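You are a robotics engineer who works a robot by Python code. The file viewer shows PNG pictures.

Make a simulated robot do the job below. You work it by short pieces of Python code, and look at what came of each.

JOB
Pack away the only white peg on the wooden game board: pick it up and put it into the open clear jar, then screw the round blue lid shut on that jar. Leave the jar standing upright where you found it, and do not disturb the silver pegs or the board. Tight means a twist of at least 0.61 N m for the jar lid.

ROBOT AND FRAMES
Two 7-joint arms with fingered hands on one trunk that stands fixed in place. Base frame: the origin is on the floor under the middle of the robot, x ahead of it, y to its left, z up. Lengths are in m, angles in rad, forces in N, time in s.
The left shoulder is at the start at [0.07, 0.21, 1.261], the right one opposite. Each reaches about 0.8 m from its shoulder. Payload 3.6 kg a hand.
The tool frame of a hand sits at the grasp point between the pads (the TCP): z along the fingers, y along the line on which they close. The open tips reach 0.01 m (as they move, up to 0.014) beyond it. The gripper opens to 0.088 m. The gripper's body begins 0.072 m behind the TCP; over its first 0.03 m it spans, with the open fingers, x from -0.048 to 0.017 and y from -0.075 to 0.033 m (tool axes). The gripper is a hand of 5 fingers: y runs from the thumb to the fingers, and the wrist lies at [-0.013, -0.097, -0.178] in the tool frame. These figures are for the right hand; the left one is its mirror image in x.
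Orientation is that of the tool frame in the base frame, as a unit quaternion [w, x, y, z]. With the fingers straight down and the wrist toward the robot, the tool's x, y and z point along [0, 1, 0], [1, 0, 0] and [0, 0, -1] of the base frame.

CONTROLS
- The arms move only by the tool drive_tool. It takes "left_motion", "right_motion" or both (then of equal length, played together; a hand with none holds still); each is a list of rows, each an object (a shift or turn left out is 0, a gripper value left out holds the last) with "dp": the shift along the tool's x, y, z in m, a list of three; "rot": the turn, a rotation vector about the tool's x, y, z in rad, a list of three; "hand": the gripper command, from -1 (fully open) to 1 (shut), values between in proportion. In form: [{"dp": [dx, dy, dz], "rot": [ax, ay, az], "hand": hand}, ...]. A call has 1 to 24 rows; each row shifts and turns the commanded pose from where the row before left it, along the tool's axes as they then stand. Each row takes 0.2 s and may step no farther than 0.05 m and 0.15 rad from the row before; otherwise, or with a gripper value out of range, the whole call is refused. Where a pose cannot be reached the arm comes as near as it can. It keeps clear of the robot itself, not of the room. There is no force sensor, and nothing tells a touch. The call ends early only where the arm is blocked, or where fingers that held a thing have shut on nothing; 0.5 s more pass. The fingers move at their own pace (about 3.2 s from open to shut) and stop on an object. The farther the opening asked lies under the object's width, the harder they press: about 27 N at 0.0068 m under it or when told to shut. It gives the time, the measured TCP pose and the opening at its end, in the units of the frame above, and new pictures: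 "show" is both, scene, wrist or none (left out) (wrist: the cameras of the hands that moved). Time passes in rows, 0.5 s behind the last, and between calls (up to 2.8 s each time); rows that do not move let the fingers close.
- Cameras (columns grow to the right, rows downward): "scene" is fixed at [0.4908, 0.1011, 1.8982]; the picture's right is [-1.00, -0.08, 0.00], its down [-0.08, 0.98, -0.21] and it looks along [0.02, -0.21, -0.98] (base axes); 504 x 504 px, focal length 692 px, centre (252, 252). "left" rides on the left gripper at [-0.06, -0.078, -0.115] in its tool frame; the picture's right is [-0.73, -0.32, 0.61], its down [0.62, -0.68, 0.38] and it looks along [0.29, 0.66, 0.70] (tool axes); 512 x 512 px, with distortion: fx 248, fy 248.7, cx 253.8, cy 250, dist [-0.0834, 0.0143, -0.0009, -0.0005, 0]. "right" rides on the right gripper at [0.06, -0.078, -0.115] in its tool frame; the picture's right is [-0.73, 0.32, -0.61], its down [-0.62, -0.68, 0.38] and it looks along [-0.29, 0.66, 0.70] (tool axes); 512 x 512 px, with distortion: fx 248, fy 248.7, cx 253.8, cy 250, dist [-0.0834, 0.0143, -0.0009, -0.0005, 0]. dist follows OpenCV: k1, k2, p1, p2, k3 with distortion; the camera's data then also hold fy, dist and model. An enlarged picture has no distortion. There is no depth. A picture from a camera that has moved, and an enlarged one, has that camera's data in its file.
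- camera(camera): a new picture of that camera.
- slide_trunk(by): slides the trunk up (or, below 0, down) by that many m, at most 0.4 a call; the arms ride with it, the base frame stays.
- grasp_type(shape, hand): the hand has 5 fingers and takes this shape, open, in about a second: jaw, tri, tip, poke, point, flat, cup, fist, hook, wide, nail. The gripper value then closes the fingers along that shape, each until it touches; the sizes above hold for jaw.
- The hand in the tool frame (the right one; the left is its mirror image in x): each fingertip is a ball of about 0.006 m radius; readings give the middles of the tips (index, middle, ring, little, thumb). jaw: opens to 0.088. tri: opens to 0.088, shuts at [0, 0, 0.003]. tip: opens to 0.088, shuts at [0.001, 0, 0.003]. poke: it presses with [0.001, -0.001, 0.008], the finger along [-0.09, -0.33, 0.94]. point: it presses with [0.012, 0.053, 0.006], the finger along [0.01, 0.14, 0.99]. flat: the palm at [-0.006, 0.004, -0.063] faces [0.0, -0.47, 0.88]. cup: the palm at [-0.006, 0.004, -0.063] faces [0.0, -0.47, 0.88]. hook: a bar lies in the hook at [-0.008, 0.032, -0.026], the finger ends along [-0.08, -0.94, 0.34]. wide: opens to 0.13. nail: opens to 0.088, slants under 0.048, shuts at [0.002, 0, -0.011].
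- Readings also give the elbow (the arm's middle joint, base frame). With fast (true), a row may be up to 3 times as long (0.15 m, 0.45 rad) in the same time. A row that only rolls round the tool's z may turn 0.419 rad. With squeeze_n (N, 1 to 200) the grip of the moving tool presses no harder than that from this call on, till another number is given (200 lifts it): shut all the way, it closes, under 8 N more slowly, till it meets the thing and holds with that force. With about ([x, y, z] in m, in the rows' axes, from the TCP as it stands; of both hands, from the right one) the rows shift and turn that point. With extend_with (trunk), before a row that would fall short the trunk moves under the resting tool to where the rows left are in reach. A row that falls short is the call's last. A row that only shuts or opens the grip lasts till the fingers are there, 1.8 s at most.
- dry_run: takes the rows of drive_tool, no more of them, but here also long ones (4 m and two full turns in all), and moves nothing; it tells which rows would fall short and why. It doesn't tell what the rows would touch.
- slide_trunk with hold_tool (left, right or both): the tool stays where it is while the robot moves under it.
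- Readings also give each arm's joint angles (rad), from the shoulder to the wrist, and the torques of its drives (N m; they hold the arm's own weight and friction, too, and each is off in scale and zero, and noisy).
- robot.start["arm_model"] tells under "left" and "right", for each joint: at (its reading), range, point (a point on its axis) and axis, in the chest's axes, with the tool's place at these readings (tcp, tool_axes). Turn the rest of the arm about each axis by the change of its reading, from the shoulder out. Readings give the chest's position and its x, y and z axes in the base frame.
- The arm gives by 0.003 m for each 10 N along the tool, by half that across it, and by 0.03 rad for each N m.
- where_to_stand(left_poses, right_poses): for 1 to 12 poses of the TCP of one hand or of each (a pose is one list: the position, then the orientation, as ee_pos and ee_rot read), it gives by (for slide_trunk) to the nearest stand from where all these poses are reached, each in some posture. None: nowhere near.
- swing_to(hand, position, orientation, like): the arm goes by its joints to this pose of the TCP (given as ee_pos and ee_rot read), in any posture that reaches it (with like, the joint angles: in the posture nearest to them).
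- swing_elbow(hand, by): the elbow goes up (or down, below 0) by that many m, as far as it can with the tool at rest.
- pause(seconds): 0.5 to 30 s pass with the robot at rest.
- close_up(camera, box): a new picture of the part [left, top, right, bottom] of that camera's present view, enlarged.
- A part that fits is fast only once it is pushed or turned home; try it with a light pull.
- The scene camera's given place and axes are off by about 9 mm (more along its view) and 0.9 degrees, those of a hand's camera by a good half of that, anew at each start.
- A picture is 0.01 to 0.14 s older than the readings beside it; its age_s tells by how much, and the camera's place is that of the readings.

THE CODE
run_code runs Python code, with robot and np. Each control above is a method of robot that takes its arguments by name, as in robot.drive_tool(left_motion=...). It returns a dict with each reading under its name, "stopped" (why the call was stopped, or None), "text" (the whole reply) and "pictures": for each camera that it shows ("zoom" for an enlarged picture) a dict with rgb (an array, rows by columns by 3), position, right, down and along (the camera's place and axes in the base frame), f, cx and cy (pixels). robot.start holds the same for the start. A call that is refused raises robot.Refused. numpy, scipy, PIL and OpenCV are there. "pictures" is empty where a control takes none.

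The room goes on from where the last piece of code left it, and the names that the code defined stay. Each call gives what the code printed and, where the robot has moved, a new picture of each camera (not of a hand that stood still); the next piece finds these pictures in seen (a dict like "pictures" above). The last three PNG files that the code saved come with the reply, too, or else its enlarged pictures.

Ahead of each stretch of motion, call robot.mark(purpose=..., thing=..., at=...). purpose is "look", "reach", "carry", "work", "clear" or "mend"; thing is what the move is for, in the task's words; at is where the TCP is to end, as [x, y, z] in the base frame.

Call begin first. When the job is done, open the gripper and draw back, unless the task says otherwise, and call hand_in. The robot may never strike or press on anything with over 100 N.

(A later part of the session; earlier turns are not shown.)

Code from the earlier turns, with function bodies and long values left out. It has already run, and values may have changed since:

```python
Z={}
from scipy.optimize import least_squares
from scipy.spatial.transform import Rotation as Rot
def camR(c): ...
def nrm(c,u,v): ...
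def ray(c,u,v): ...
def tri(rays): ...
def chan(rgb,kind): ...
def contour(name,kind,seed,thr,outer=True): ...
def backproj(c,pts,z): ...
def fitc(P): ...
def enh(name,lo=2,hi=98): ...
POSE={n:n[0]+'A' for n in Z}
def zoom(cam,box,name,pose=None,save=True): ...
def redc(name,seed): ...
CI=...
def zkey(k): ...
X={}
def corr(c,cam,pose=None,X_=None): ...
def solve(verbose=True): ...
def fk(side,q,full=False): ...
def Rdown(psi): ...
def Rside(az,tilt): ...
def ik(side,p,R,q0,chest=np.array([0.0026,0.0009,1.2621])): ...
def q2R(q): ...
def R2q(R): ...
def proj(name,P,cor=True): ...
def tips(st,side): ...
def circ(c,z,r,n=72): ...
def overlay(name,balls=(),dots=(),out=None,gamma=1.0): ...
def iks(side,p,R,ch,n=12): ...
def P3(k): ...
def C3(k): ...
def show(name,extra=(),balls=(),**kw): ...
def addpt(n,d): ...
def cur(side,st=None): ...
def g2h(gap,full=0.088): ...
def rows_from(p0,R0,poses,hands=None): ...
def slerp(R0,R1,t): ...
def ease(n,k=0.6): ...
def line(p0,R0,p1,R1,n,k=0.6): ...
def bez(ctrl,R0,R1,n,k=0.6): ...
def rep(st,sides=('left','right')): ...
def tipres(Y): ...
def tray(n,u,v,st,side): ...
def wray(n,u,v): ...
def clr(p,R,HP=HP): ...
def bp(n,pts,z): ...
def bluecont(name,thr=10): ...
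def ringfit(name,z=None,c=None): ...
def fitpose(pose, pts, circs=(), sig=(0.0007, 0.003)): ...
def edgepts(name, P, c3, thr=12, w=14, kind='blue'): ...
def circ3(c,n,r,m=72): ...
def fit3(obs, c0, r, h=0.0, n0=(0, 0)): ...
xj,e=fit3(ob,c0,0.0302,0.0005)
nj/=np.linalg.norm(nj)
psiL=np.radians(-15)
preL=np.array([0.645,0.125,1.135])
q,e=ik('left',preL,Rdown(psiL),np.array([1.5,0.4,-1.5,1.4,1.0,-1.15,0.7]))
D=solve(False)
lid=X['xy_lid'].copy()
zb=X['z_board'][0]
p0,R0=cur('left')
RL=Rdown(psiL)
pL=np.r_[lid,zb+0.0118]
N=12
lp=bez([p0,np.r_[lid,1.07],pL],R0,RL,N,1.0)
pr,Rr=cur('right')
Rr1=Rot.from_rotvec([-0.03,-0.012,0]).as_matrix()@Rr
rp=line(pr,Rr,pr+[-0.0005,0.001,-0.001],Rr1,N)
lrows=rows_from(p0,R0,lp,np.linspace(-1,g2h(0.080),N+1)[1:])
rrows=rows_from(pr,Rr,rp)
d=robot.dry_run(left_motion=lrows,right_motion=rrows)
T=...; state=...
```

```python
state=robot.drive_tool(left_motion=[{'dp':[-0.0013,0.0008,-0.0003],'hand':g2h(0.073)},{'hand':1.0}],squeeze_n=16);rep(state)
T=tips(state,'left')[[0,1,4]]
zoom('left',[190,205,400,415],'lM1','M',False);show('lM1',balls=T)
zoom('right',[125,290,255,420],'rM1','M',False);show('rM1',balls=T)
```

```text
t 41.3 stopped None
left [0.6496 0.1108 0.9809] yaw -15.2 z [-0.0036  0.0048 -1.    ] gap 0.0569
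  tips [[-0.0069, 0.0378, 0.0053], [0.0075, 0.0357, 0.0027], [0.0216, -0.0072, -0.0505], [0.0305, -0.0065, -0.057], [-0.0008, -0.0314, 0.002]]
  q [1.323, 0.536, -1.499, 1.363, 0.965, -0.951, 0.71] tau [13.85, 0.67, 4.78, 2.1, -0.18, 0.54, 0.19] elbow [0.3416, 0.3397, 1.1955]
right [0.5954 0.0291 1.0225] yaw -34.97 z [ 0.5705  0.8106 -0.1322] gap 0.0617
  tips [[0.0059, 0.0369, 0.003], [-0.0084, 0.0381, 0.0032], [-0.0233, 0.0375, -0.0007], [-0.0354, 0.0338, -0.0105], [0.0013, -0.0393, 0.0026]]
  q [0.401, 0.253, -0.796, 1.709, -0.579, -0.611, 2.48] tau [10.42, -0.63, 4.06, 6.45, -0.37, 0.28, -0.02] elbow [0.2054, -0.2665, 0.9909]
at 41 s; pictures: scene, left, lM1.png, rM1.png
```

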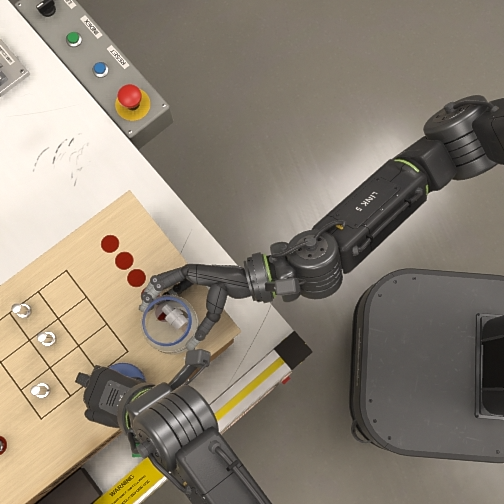

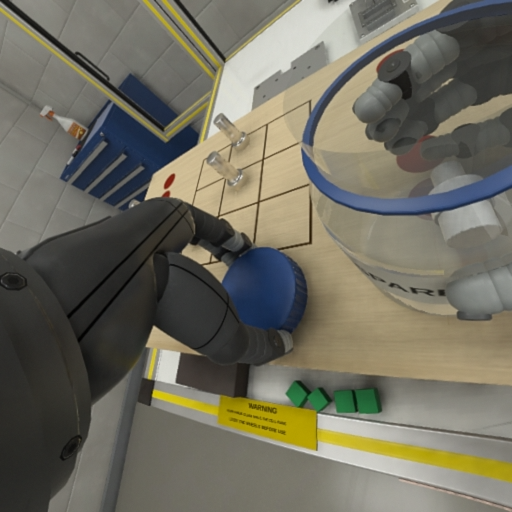

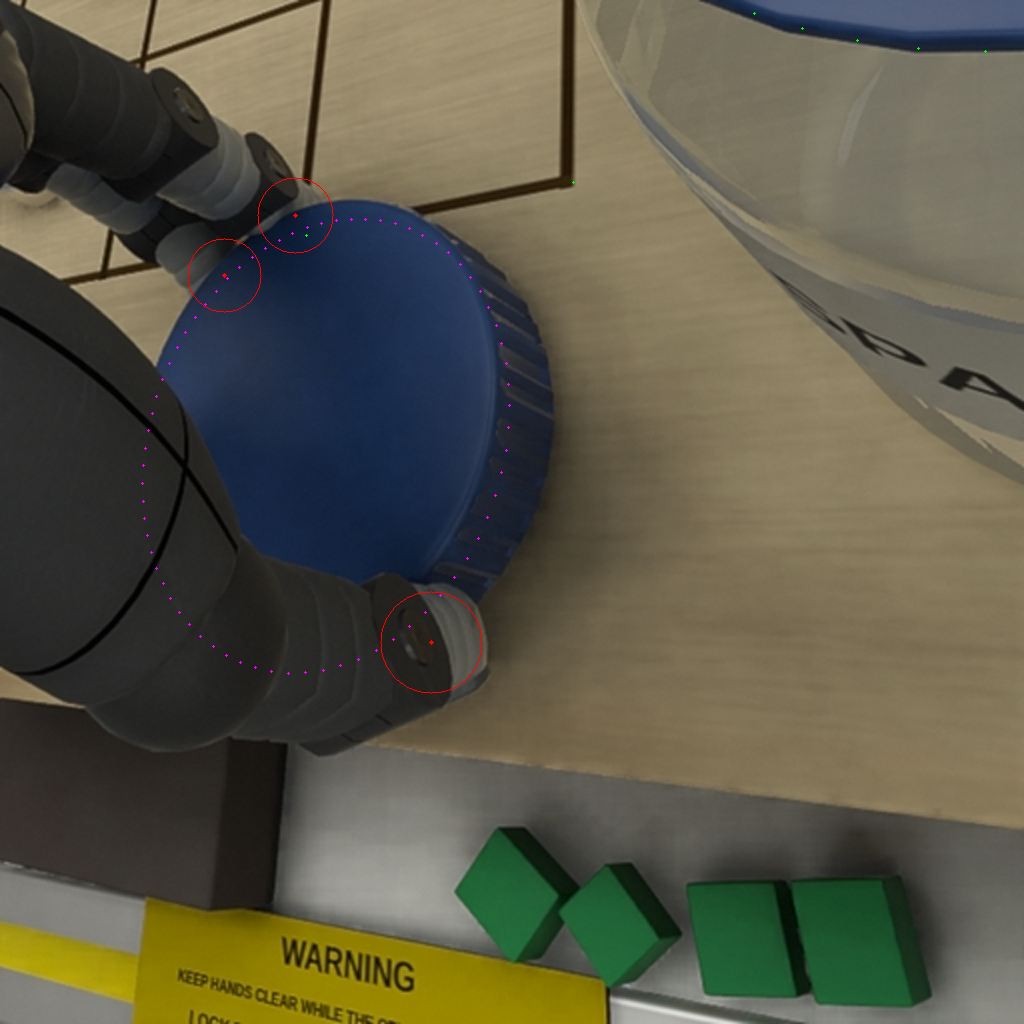

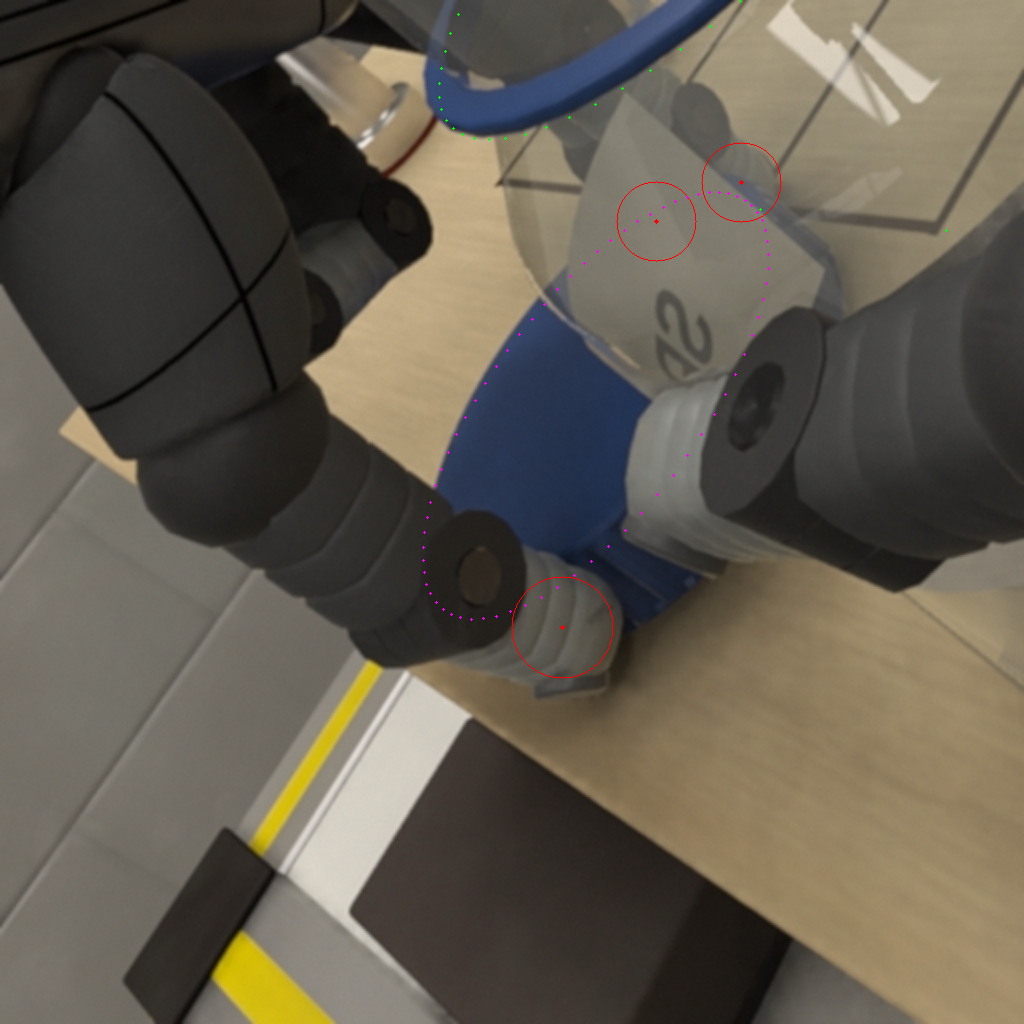

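```python
jar=ringfit('sL1')[0][:2];print(jar)
p0,R0=cur('left')
def carry(psi0):
    p1=np.r_[jar,1.092]-0.0025*Rdown(psi0)[:,1]
    return bez([p0,p0+[0,0,0.10],p0+[0,0,0.135],np.r_[p1[:2],1.125],p1],R0,Rdown(psi0),15,0.9)
for ps in (40,50,58):
    poses=carry(np.radians(ps));rows=rows_from(p0,R0,poses)
    print(ps,robot.dry_run(left_motion=rows+[{'dp':[0,0,0.02]}]+[{'rot':[0,0,np.radians(ps+60)]}]+[{'rot':[0,0,np.radians(10)]}]*6)['text'].split('\n')[0])
print(np.array([[np.linalg.norm(p[:2]-jar),p[2]] for p,_ in poses]))
```

```text
[0.5935 0.0277]
40 every row is in reach
50 every row is in reach
58 every row is in reach
[[0.1003 0.9847]
 [0.1003 0.9929]
 [0.1002 1.0047]
 [0.0998 1.0196]
 [0.0987 1.0367]
 [0.0958 1.0554]
 [0.0897 1.0743]
 [0.0785 1.091 ]
 [0.0625 1.1027]
 [0.0447 1.1088]
 [0.0276 1.1102]
 [0.0129 1.1079]
 [0.0025 1.1024]
 [0.002  1.0957]
 [0.0025 1.092 ]]
at 41 s; pictures: scene
```

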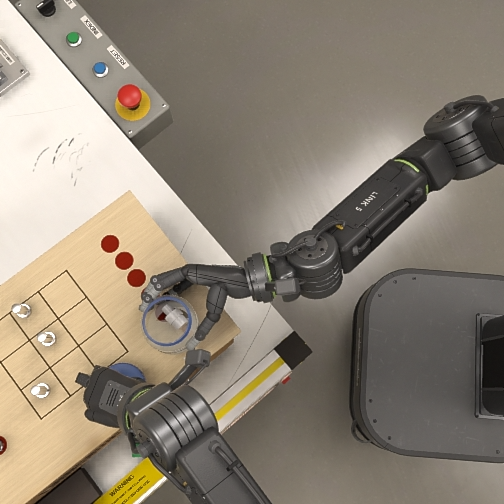

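```python
psi0=np.radians(50)
poses=carry(psi0);rows=rows_from(p0,R0,poses)
robot.mark(purpose='carry',thing='blue lid',at=[float(jar[0]),float(jar[1]),1.07])
state=robot.drive_tool(left_motion=rows);print(poses[-1][0]);rep(state)
stN=state
T=tips(state,'left')[[0,1,4]]
zoom('left',[200,220,360,380],'lN1','N',False);overlay('lN1',balls=T)
zoom('right',[120,165,280,325],'rN1','N',False);overlay('rN1',balls=T)
zoom('scene',[110,265,220,375],'sN1','N',False);overlay('sN1',balls=T)
```

```text
[0.5919 0.0258 1.092 ]
t 45.3 stopped None
left [0.591  0.0247 1.0941] yaw 50.12 z [ 0.0031 -0.0032 -1.    ] gap 0.0567
  tips [[-0.0069, 0.0378, 0.0053], [0.0075, 0.0357, 0.0027], [0.0213, -0.0056, -0.0532], [0.0315, -0.0052, -0.0585], [0.0001, -0.0308, 0.0016]]
  q [2.012, -0.023, -2.215, 1.3, 1.614, -1.412, 2.086] tau [13.07, 2.57, 2.06, -1.89, -0.47, 0.06, 0.21] elbow [0.3539, 0.1774, 1.3763]
right [0.5955 0.0288 1.0222] yaw -34.94 z [ 0.5704  0.8096 -0.1386] gap 0.0617
  tips [[0.0059, 0.0369, 0.003], [-0.0084, 0.0381, 0.0032], [-0.0233, 0.0375, -0.0007], [-0.0354, 0.0338, -0.0105], [-0.0006, -0.0387, 0.0026]]
  q [0.405, 0.253, -0.799, 1.709, -0.574, -0.618, 2.473] tau [9.33, -0.36, 3.47, 5.54, -0.32, 0.1, -0.09] elbow [0.2108, -0.2675, 0.9924]
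at 45 s; pictures: scene, left, lN1.png, rN1.png, sN1.png
```

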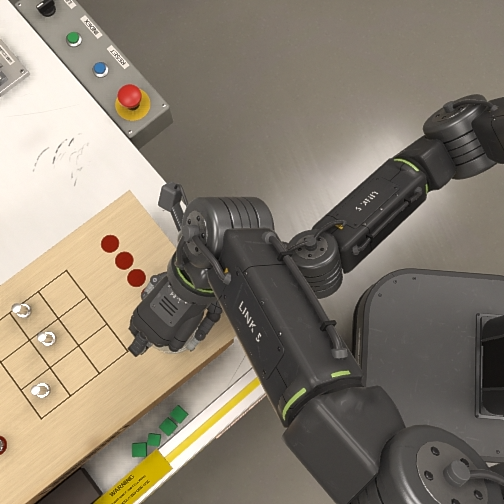

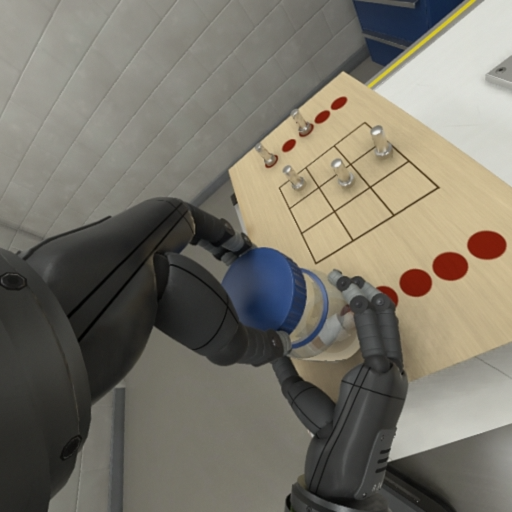

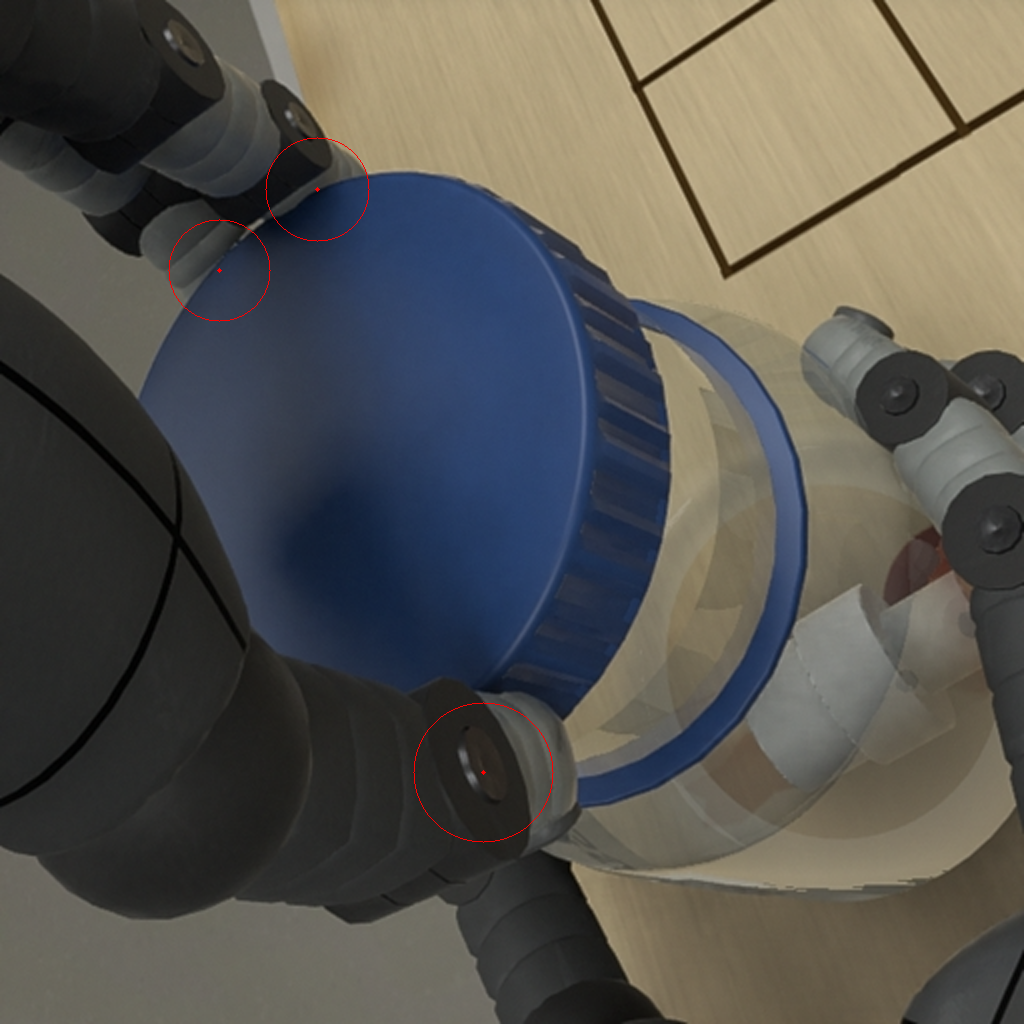

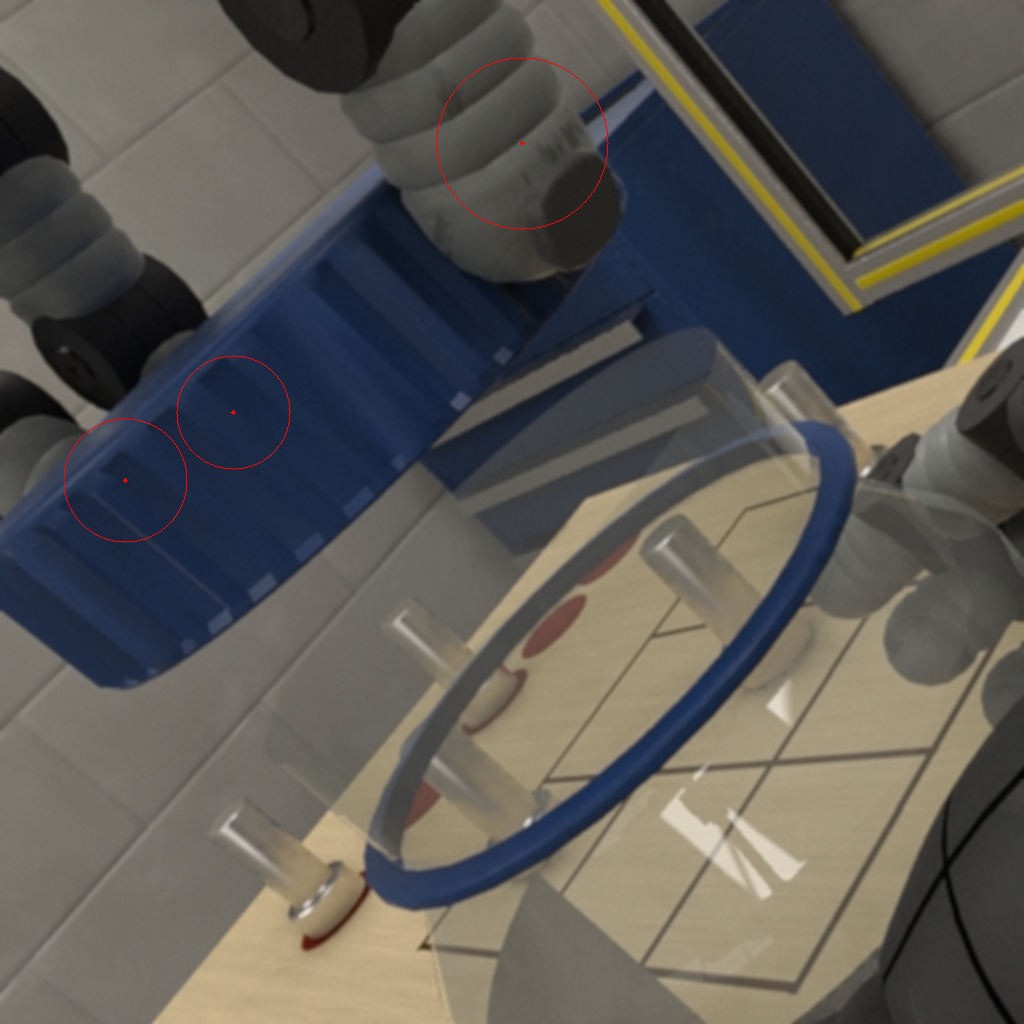

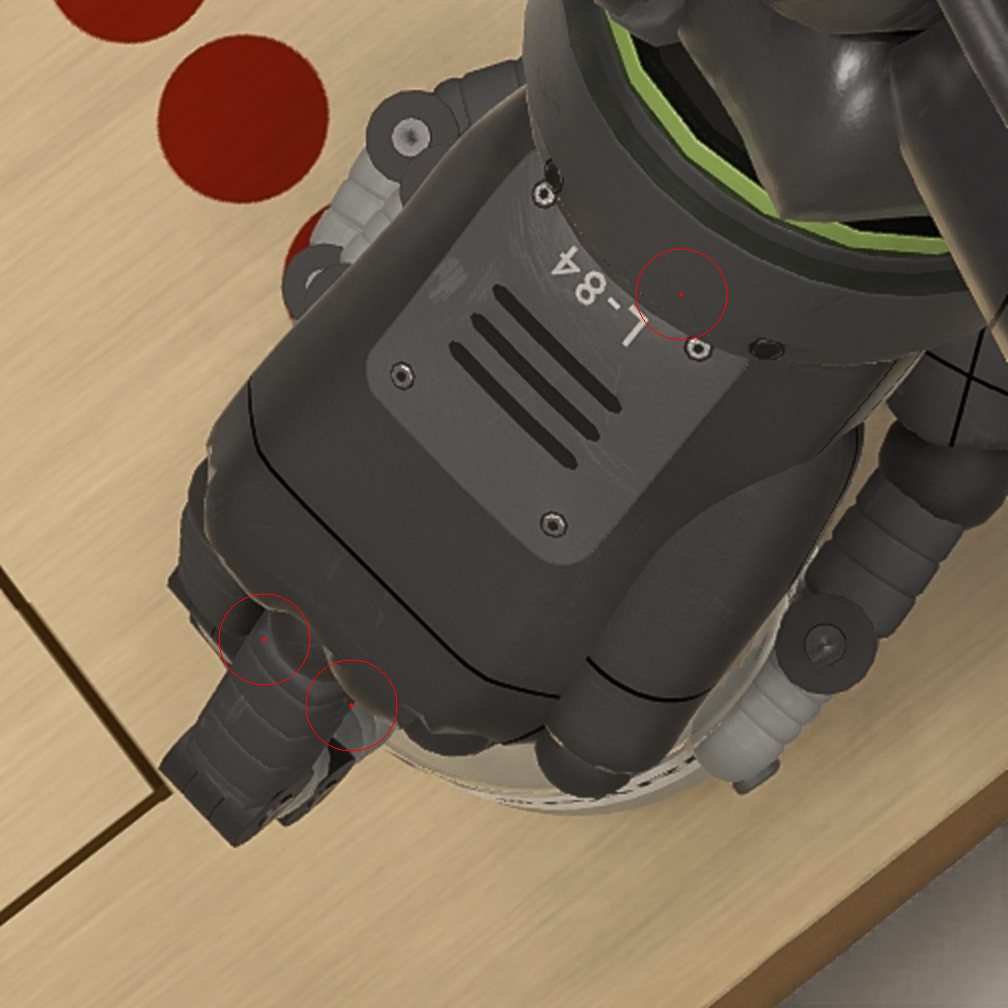

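```python
from scipy.spatial import ConvexHull
zoom('right',[105,165,265,325],'rN2','N',False)
zoom('left',[290,150,460,320],'lN2','N',False)
fitpose('rN',[('rN1','g00',795,988),('rN1','g10',932,750),('rN1','g11',776,761),('rN1','g01',643,969)])
fitpose('lN',[('lN1','g00',728,272),('lN1','g01',638,88),('lN1','g10',963,130)])
def unit(t): n=np.r_[t,1];return n/np.linalg.norm(n)
def fitcyl(obs,x0,free=()):
    # obs: (picture, points, [(height, radius), ...]) ; points lie on the hull of these circles
    def f(x):
        c=x[:3];n=unit(x[3:5]);res=[]
        for name,pts,cs in obs:
            P=np.concatenate([circ3(c+h*n,n,r,240) for h,r in cs]);uv,d=proj(name,P)
            E=ConvexHull(uv).equations
            res.append((pts@E[:,:2].T+E[:,2]).max(1)*d.mean()/Z[name]['f']*1000)
        return np.concatenate(res)
    s_=least_squares(f,x0,x_scale=[1e-3]*3+[.02]*2,loss='soft_l1',f_scale=0.3)
    return s_.x,s_.fun
A=lambda l:np.array(l,float)/2
RING=[(0.0005,0.0302),(-0.0005,0.0302)]
LTOP=[(0.0145,0.0301)];LBOT=[(0,0.0308)]
ringN=[('rN1',A([(363,860),(375,895),(420,909),(500,885),(600,822),(700,735),(790,625),(845,530),(858,470),(840,430),(805,421),(720,448),(620,515),(520,607),(430,722),(382,800)]),RING),
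       ('lN1',A([(660,303),(720,338),(775,403),(801,470),(808,540),(795,625),(750,712),(690,772),(620,802)]),RING)]
xr,e=fitcyl(ringN,np.r_[jar,1.0516,0,0]);print('ring',xr,np.degrees(xr[3:]),np.round(e,2))
lidN=[('rN1',A([(100,685),(130,688),(200,650),(300,570),(400,475),(470,402),(530,335),(580,277)]),LBOT),
      ('rN1',A([(10,515),(100,420),(215,312),(300,235),(370,172)]),LTOP),
      ('lN1',A([(143,390),(180,310),(300,205),(410,172),(460,178)]),LTOP),
      ('lN1',A([(545,245),(583,330),(594,420),(586,510),(557,595),(510,665)]),LTOP),
      ('lN1',A([(610,275),(650,345),(669,435),(664,530),(635,622),(585,698)]),LBOT)]
xl,e=fitcyl(lidN,np.r_[jar,1.082,0,0]);print('lid',xl,np.degrees(xl[3:]),np.round(e,2))
pl,Rl=cur('left');print('lid bottom in tool',Rl.T@(xl[:3]-pl),Rl.T@unit(xl[3:]))
def model(xr,xl):
    n=unit(xr[3:]);m=unit(xl[3:])
    return [circ3(xr[:3],n,0.0302),circ3(xr[:3]+0.015*n,n,0.0273),circ3(xl[:3],m,0.0308),circ3(xl[:3]+0.0145*m,m,0.0301),circ3(xr[:3]-0.0828*n,n,0.034)]
for n in ('lN1','rN2'): overlay(n,dots=model(xr,xl))
```

```text
rN [ 0.0019 -0.0002 -0.0009 -0.0006  0.0034 -0.0002] cost 16.1
lN [-0.      0.0001 -0.0004 -0.0003 -0.0003  0.0004] cost 1.0
ring [ 0.5938  0.0276  1.0511 -0.0027 -0.0028] [-0.1549 -0.1586] [ 0.53  0.74  0.2   0.06  0.04  0.06 -0.3  -0.41 -0.63 -0.44 -0.19  0.12  0.12  0.04 -0.31  0.04  0.45  0.24  0.17  0.17  0.16  0.34  0.33  0.5
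  0.13]
lid [ 0.5921  0.0278  1.0813 -0.0135  0.0112] [-0.7736  0.6392] [ 0.42  0.23  0.52  0.45  0.11 -0.16 -0.37 -0.38 -0.27  0.03  0.11  0.07  0.06 -0.6  -0.19 -0.71  0.03  0.46  0.31  0.15  0.19  0.58  0.75  0.46
  0.12 -0.32 -0.62 -0.6  -0.49 -0.58]
lid bottom in tool [0.0012 0.0031 0.0128] [ 0.0131 -0.0006 -0.9999]
at 45 s; pictures: lN1.png, rN2.png
```

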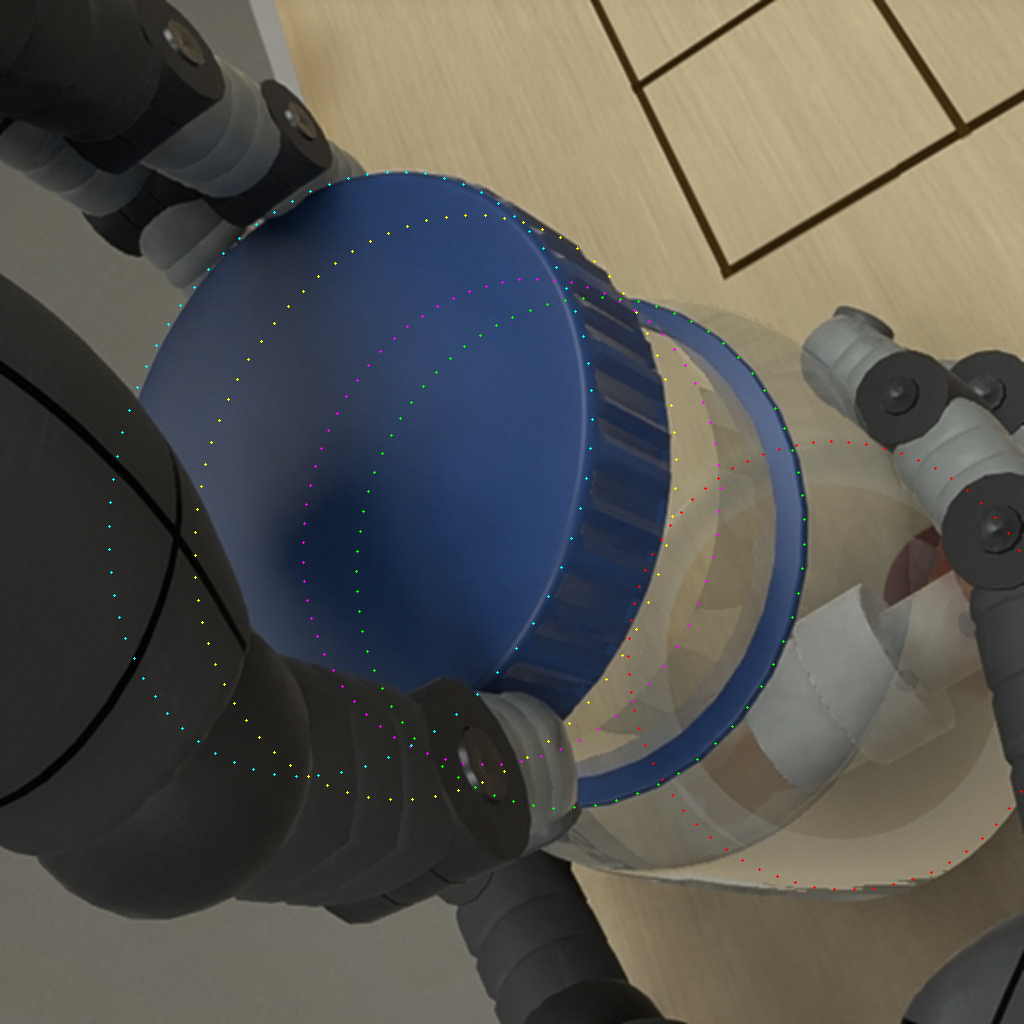

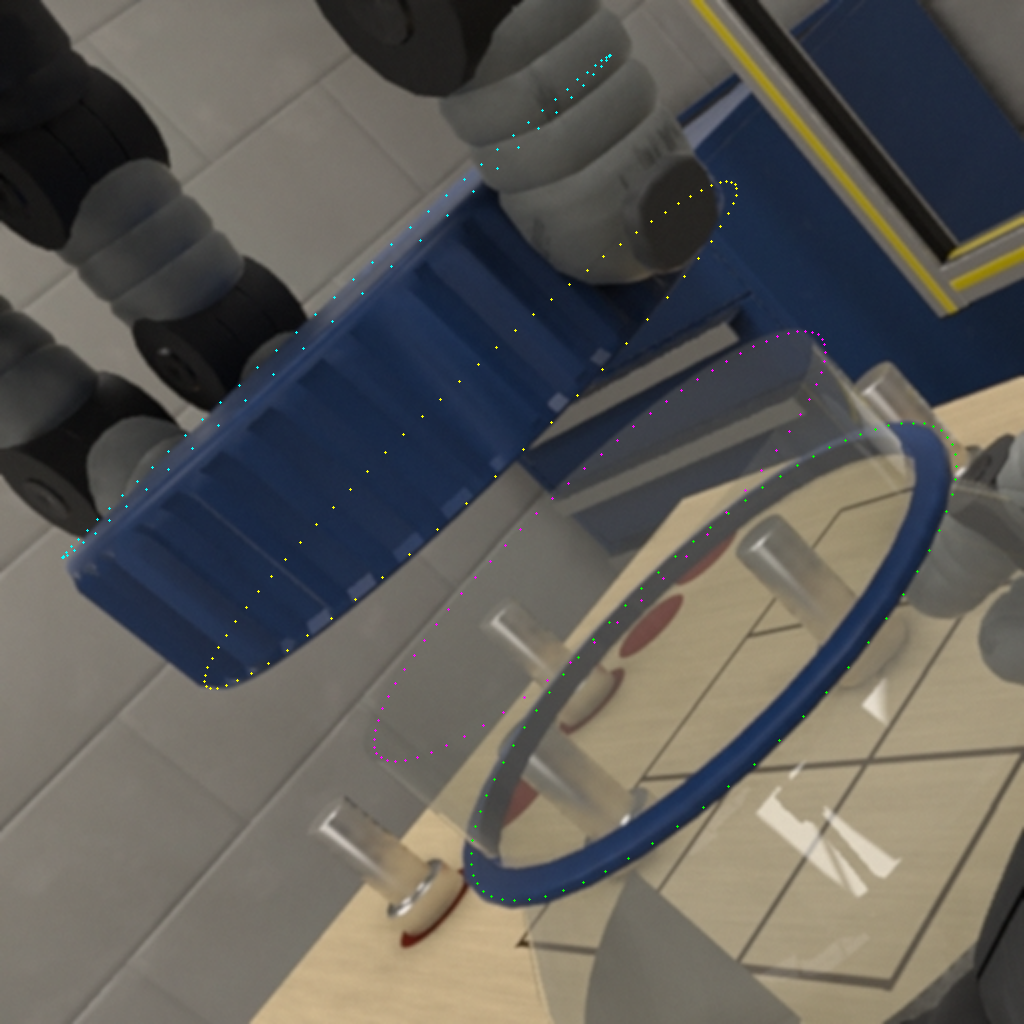

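```python
cT=Rl.T@(xl[:3]-pl)   # lid bottom centre in the tool frame
dR=Rot.from_rotvec(np.cross(unit(xl[3:]),unit(xr[3:]))*0.8).as_matrix()
R1=dR@Rl
cg=np.r_[xl[:2]+[0.0014,0.0],xl[2]-0.025]
poses=[]
for a,b in [(0.4,0.10),(0.8,0.28),(1,0.48),(1,0.66),(1,0.82),(1,0.93),(1,1)]:
    R=slerp(Rl,R1,a);c=np.r_[xl[:2]+(cg[:2]-xl[:2])*a,xl[2]+(cg[2]-xl[2])*b];poses.append((c-R@cT,R))
state=robot.drive_tool(left_motion=rows_from(pl,Rl,poses));print(poses[-1][0]);rep(state)
stO=state
def look(tag,xl_=None):
    zoom('left',[200,220,360,380],'l'+tag+'1',tag,False)
    zoom('right',[120,165,280,325],'r'+tag+'1',tag,False)
    # the right hand rests: keep its fitted camera pose
    for k in ('position','right','down','along'): Z['r'+tag+'1'][k]=Z['rN1'][k]
    POSE['r'+tag+'1']='rN'
    p,R=cur('left');n=-R[:,2]
    xl_=np.r_[p+R@cT,0,0] if xl_ is None else xl_
    for nme in ('l'+tag+'1','r'+tag+'1'): overlay(nme,dots=model(xr,xl_))
look('O')
```

```text
[0.5925 0.0246 1.0691]
t 47.0 stopped None
left [0.593  0.0246 1.0739] yaw 50.23 z [-0.0114 -0.0022 -0.9999] gap 0.0567
  tips [[-0.0069, 0.0378, 0.0053], [0.0075, 0.0357, 0.0027], [0.0205, -0.0054, -0.0556], [0.0315, -0.0052, -0.0585], [0.0006, -0.031, 0.0013]]
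  q [1.963, -0.033, -2.222, 1.267, 1.597, -1.401, 2.082] tau [5.86, 0.73, -0.28, 0.26, 0.54, 0.5, 0.09] elbow [0.3576, 0.1772, 1.3595]
right [0.595  0.0284 1.0223] yaw -34.92 z [ 0.5697  0.8101 -0.1386] gap 0.0617
  tips [[0.0041, 0.0372, 0.0033], [-0.0084, 0.0381, 0.0032], [-0.0233, 0.0375, -0.0007], [-0.0363, 0.0334, -0.0101], [-0.0006, -0.0387, 0.0026]]
  q [0.405, 0.253, -0.799, 1.705, -0.576, -0.614, 2.477] tau [11.69, -1.85, 4.4, 7.48, -0.53, 0.62, 0.05] elbow [0.2108, -0.2675, 0.9924]
at 47 s; pictures: scene, left, lO1.png, rO1.png
```

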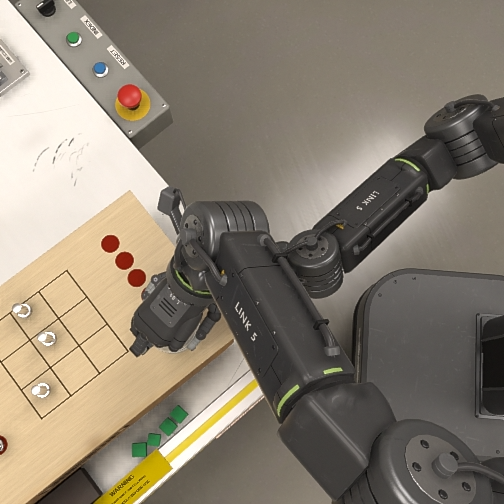

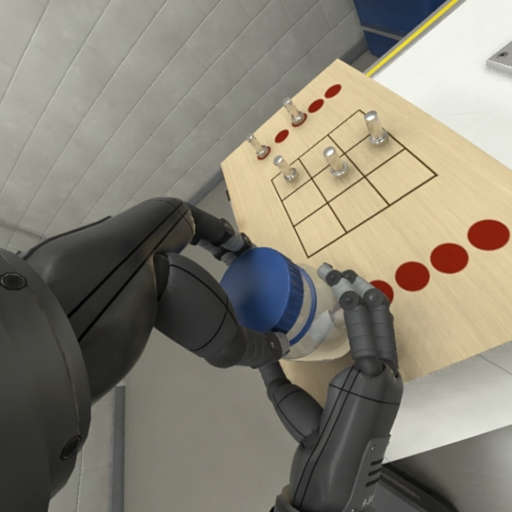

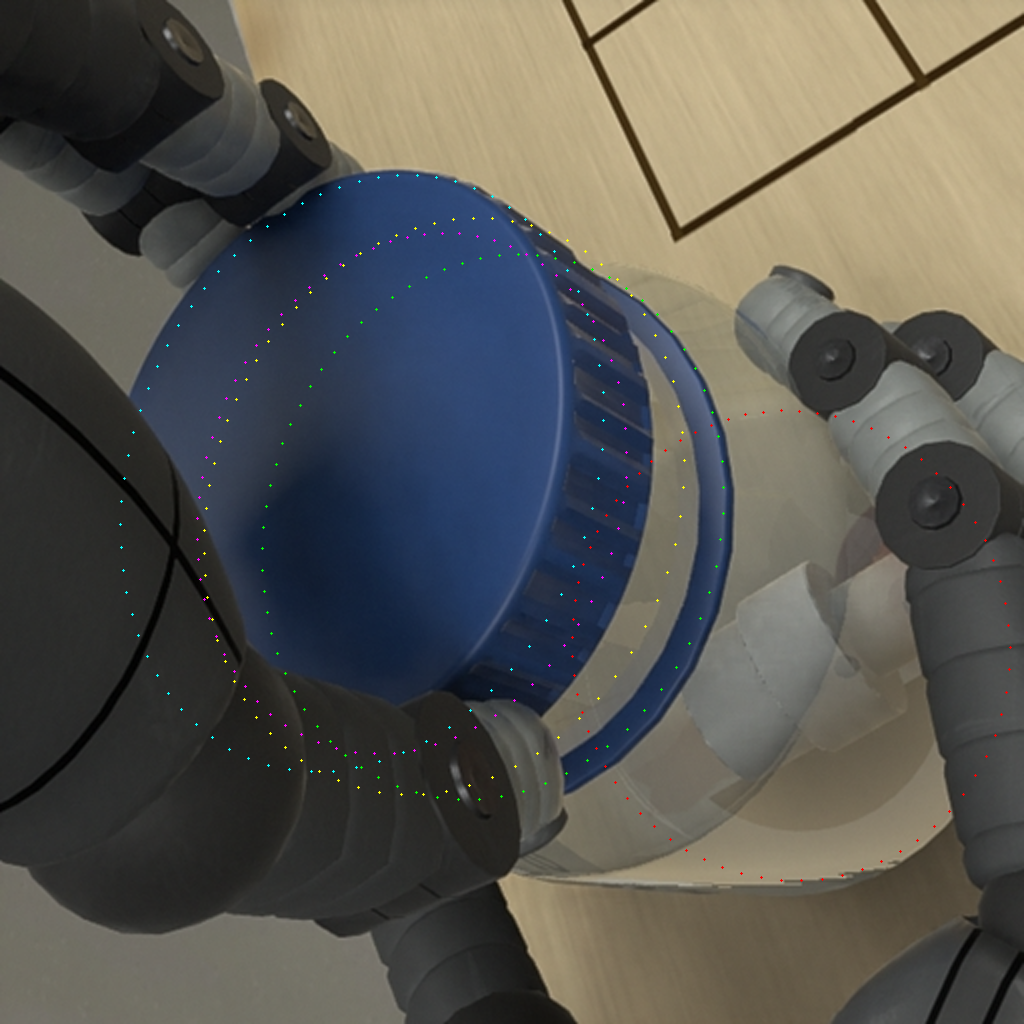

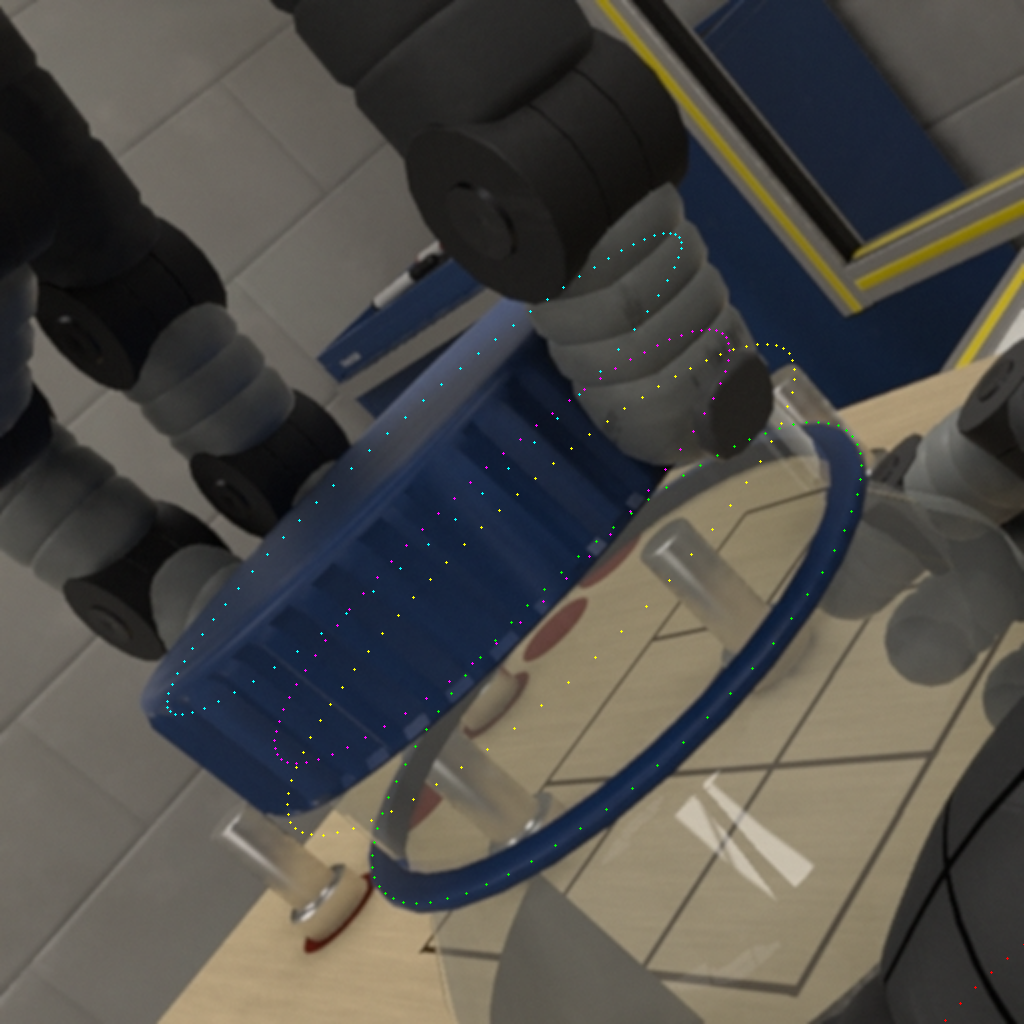

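```python
POSE['rO1']='rO'
fitpose('rO',[('rO1','g00',797,992),('rO1','g10',933,753),('rO1','g11',777,764),('rO1','g01',645,972)],sig=(0.0015,0.004))
fitpose('lO',[('lO1','g00',678,235),('lO1','g01',587,44),('lO1','g10',922,82)])
ringO=[('rO1',A([(369,860),(380,896),(424,912),(503,888),(603,825),(703,738),(793,628),(848,533),(862,473),(843,432),(810,424)]),RING),
       ('lO1',A([(620,287),(675,333),(715,405),(734,490),(730,570),(705,660),(650,735),(590,783)]),RING)]
xrO,e=fitcyl(ringO,xr);print('ring',xrO,np.degrees(xrO[3:]),np.round(e,2))
lidO=[('rO1',A([(270,810),(295,815),(350,788),(430,730),(510,652),(600,558),(660,480)]),LBOT),
      ('rO1',A([(142,700),(170,650),(240,565),(350,445),(430,367),(505,300)]),LTOP),
      ('lO1',A([(135,385),(180,300),(300,198),(400,170),(460,180)]),LTOP),
      ('lO1',A([(535,250),(565,320),(572,410),(560,500),(528,585),(475,660)]),LTOP),
      ('lO1',A([(625,320),(646,380),(653,440),(643,540),(615,620),(565,692)]),LBOT)]
xlO,e=fitcyl(lidO,np.r_[jar,1.062,0,0]);print('lid',xlO,np.degrees(xlO[3:]),np.round(e,2))
pl,Rl=cur('left');print('lid bottom in tool',Rl.T@(xlO[:3]-pl),Rl.T@unit(xlO[3:]))
for n in ('lO1','rO1'): overlay(n,dots=model(xrO,xlO),gamma=0.7)
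def wrench(side,st1,st0):
    q=np.array(st1[side+'_joint angles']);p,R,pts,ax=fk(side,q,True)
    J=np.r_[np.cross(ax,p-pts).T,ax.T]
    dt=np.array(st1[side+'_joint torques'])-np.array(st0[side+'_joint torques'])
    W=np.diag(1/np.array([.6,.6,.4,.4,.06,.06,.04]))
    return np.linalg.lstsq(W@J.T,W@dt,rcond=None)[0]
print(wrench('left',stO,stN))
```

```text
rO [ 0.003  -0.0013 -0.0023 -0.0014 -0.001   0.0026] cost 10.4
lO [-0.0001  0.      0.0001 -0.0008 -0.0004 -0.0004] cost 0.4
ring [ 0.5925  0.0264  1.0515  0.0062 -0.0073] [ 0.3547 -0.4182] [ 0.26  0.38  0.13  0.07  0.08  0.1  -0.31 -0.49 -0.63 -0.28  0.03  0.34  0.3   0.02  0.08  0.17  0.66  0.3   0.16]
lid [0.5927 0.0271 1.0653 0.0375 0.0546] [2.1459 3.1276] [-0.41 -0.25  0.01  0.31  0.03  0.08 -0.3  -0.22 -0.17  0.01  0.2   0.1  -0.16 -0.37 -0.06 -0.35  0.01  0.31  0.04  0.19  0.12  0.38  0.5   0.18
 -0.5  -0.67 -0.79 -0.7  -0.56 -0.87]
lid bottom in tool [0.0018 0.0018 0.0086] [ 0.0135  0.0567 -0.9983]
[  3.9758  -3.5631 -14.6101   0.8532   0.5372   0.5007]
at 47 s; pictures: lO1.png, rO1.png
```

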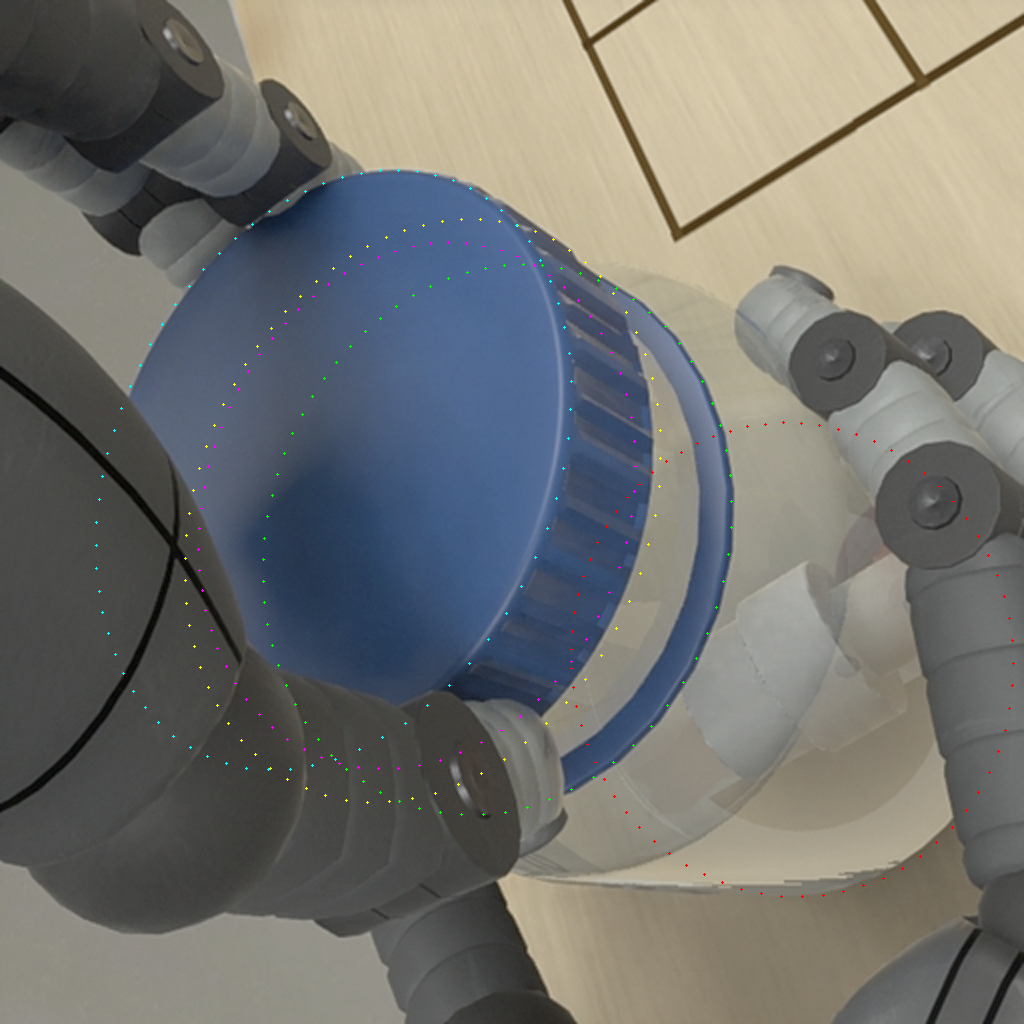

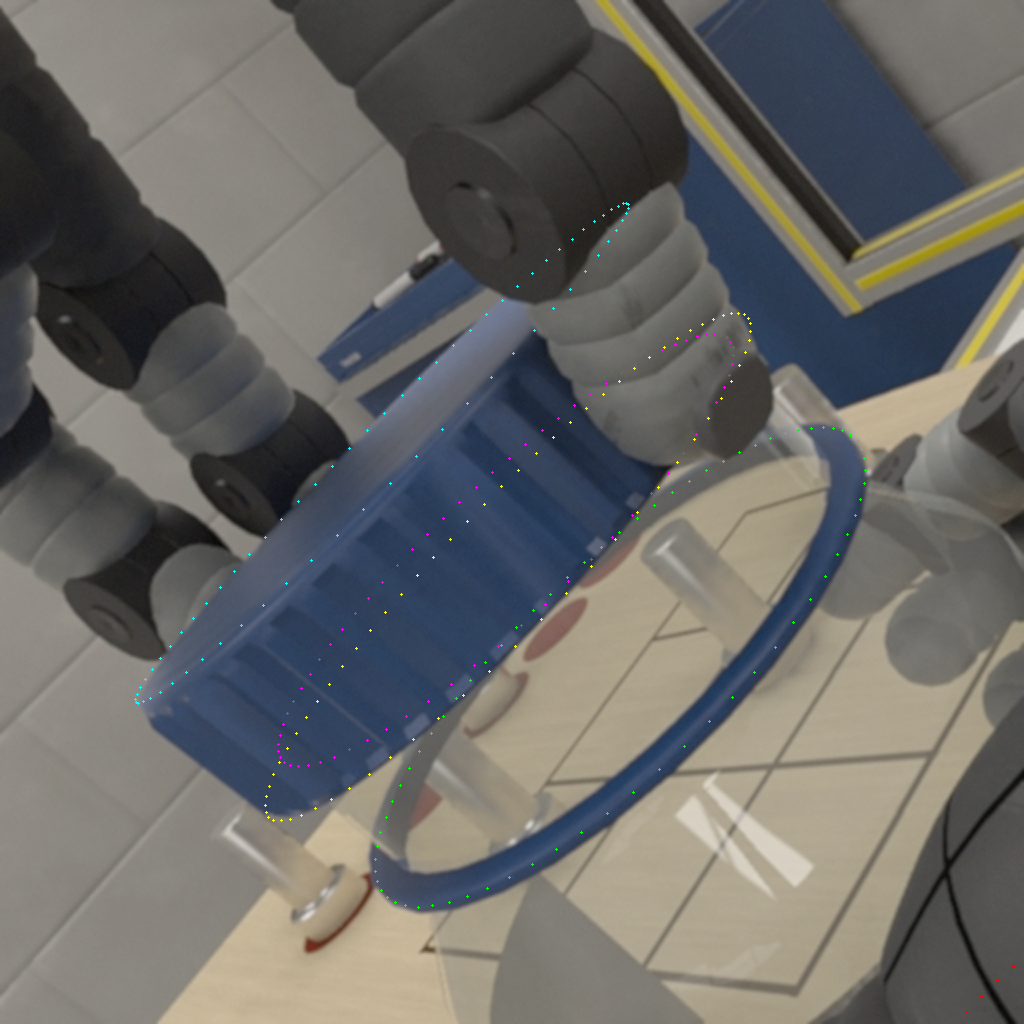

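```python
robot.mark(purpose='mend',thing='blue lid',at=[0.5917,0.023,1.070])
state=robot.drive_tool(left_motion=[{'dp':[0,-0.0004,-0.0028]},{'dp':[0,-0.0009,-0.0003]},{'dp':[0,-0.0008,0]}]);rep(state)
stP=state;print(wrench('left',stP,stN))
xr=xrO;cT=Rl.T@(xlO[:3]-pl)
def look(tag,xl_=None,ref='rO1',gamma=0.7):
    zoom('left',[200,220,360,380],'l'+tag+'1',tag,False)
    zoom('right',[120,165,280,325],'r'+tag+'1',tag,False)
    for k in ('position','right','down','along'): Z['r'+tag+'1'][k]=Z[ref][k]
    X['pose_r'+tag]=X['pose_'+POSE[ref]].copy()
    p,R=cur('left')
    xl_=np.r_[p+R@cT,0,0] if xl_ is None else xl_
    for nme in ('l'+tag+'1','r'+tag+'1'): overlay(nme,dots=model(xr,xl_),gamma=gamma)
look('P',xlO)
```

```text
t 47.9 stopped None
left [0.5917 0.0234 1.0748] yaw 50.02 z [-0.0113  0.0041 -0.9999] gap 0.0563
  tips [[-0.0062, 0.0374, 0.0046], [0.0075, 0.0357, 0.0027], [0.0213, -0.0037, -0.0553], [0.0315, -0.0052, -0.0585], [0.0, -0.0316, 0.0023]]
  q [1.969, -0.033, -2.218, 1.274, 1.597, -1.405, 2.086] tau [9.0, 1.2, 1.09, 0.39, 0.46, 0.28, 0.15] elbow [0.3603, 0.177, 1.3641]
right [0.5947 0.0282 1.0226] yaw -34.85 z [ 0.5686  0.8109 -0.138 ] gap 0.0608
  tips [[0.0047, 0.0367, 0.0033], [-0.0084, 0.0381, 0.0032], [-0.0228, 0.0374, 0.0012], [-0.0355, 0.0353, -0.0107], [-0.0006, -0.0387, 0.0026]]
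  q [0.403, 0.255, -0.799, 1.71, -0.572, -0.616, 2.475] tau [11.63, -1.16, 4.79, 7.84, -0.57, 0.53, -0.04] elbow [0.2064, -0.2694, 0.9939]
[-3.4592 -0.0166 -7.6384 -0.041  -0.3594 -0.105 ]
at 48 s; pictures: scene, lP1.png, rP1.png
```

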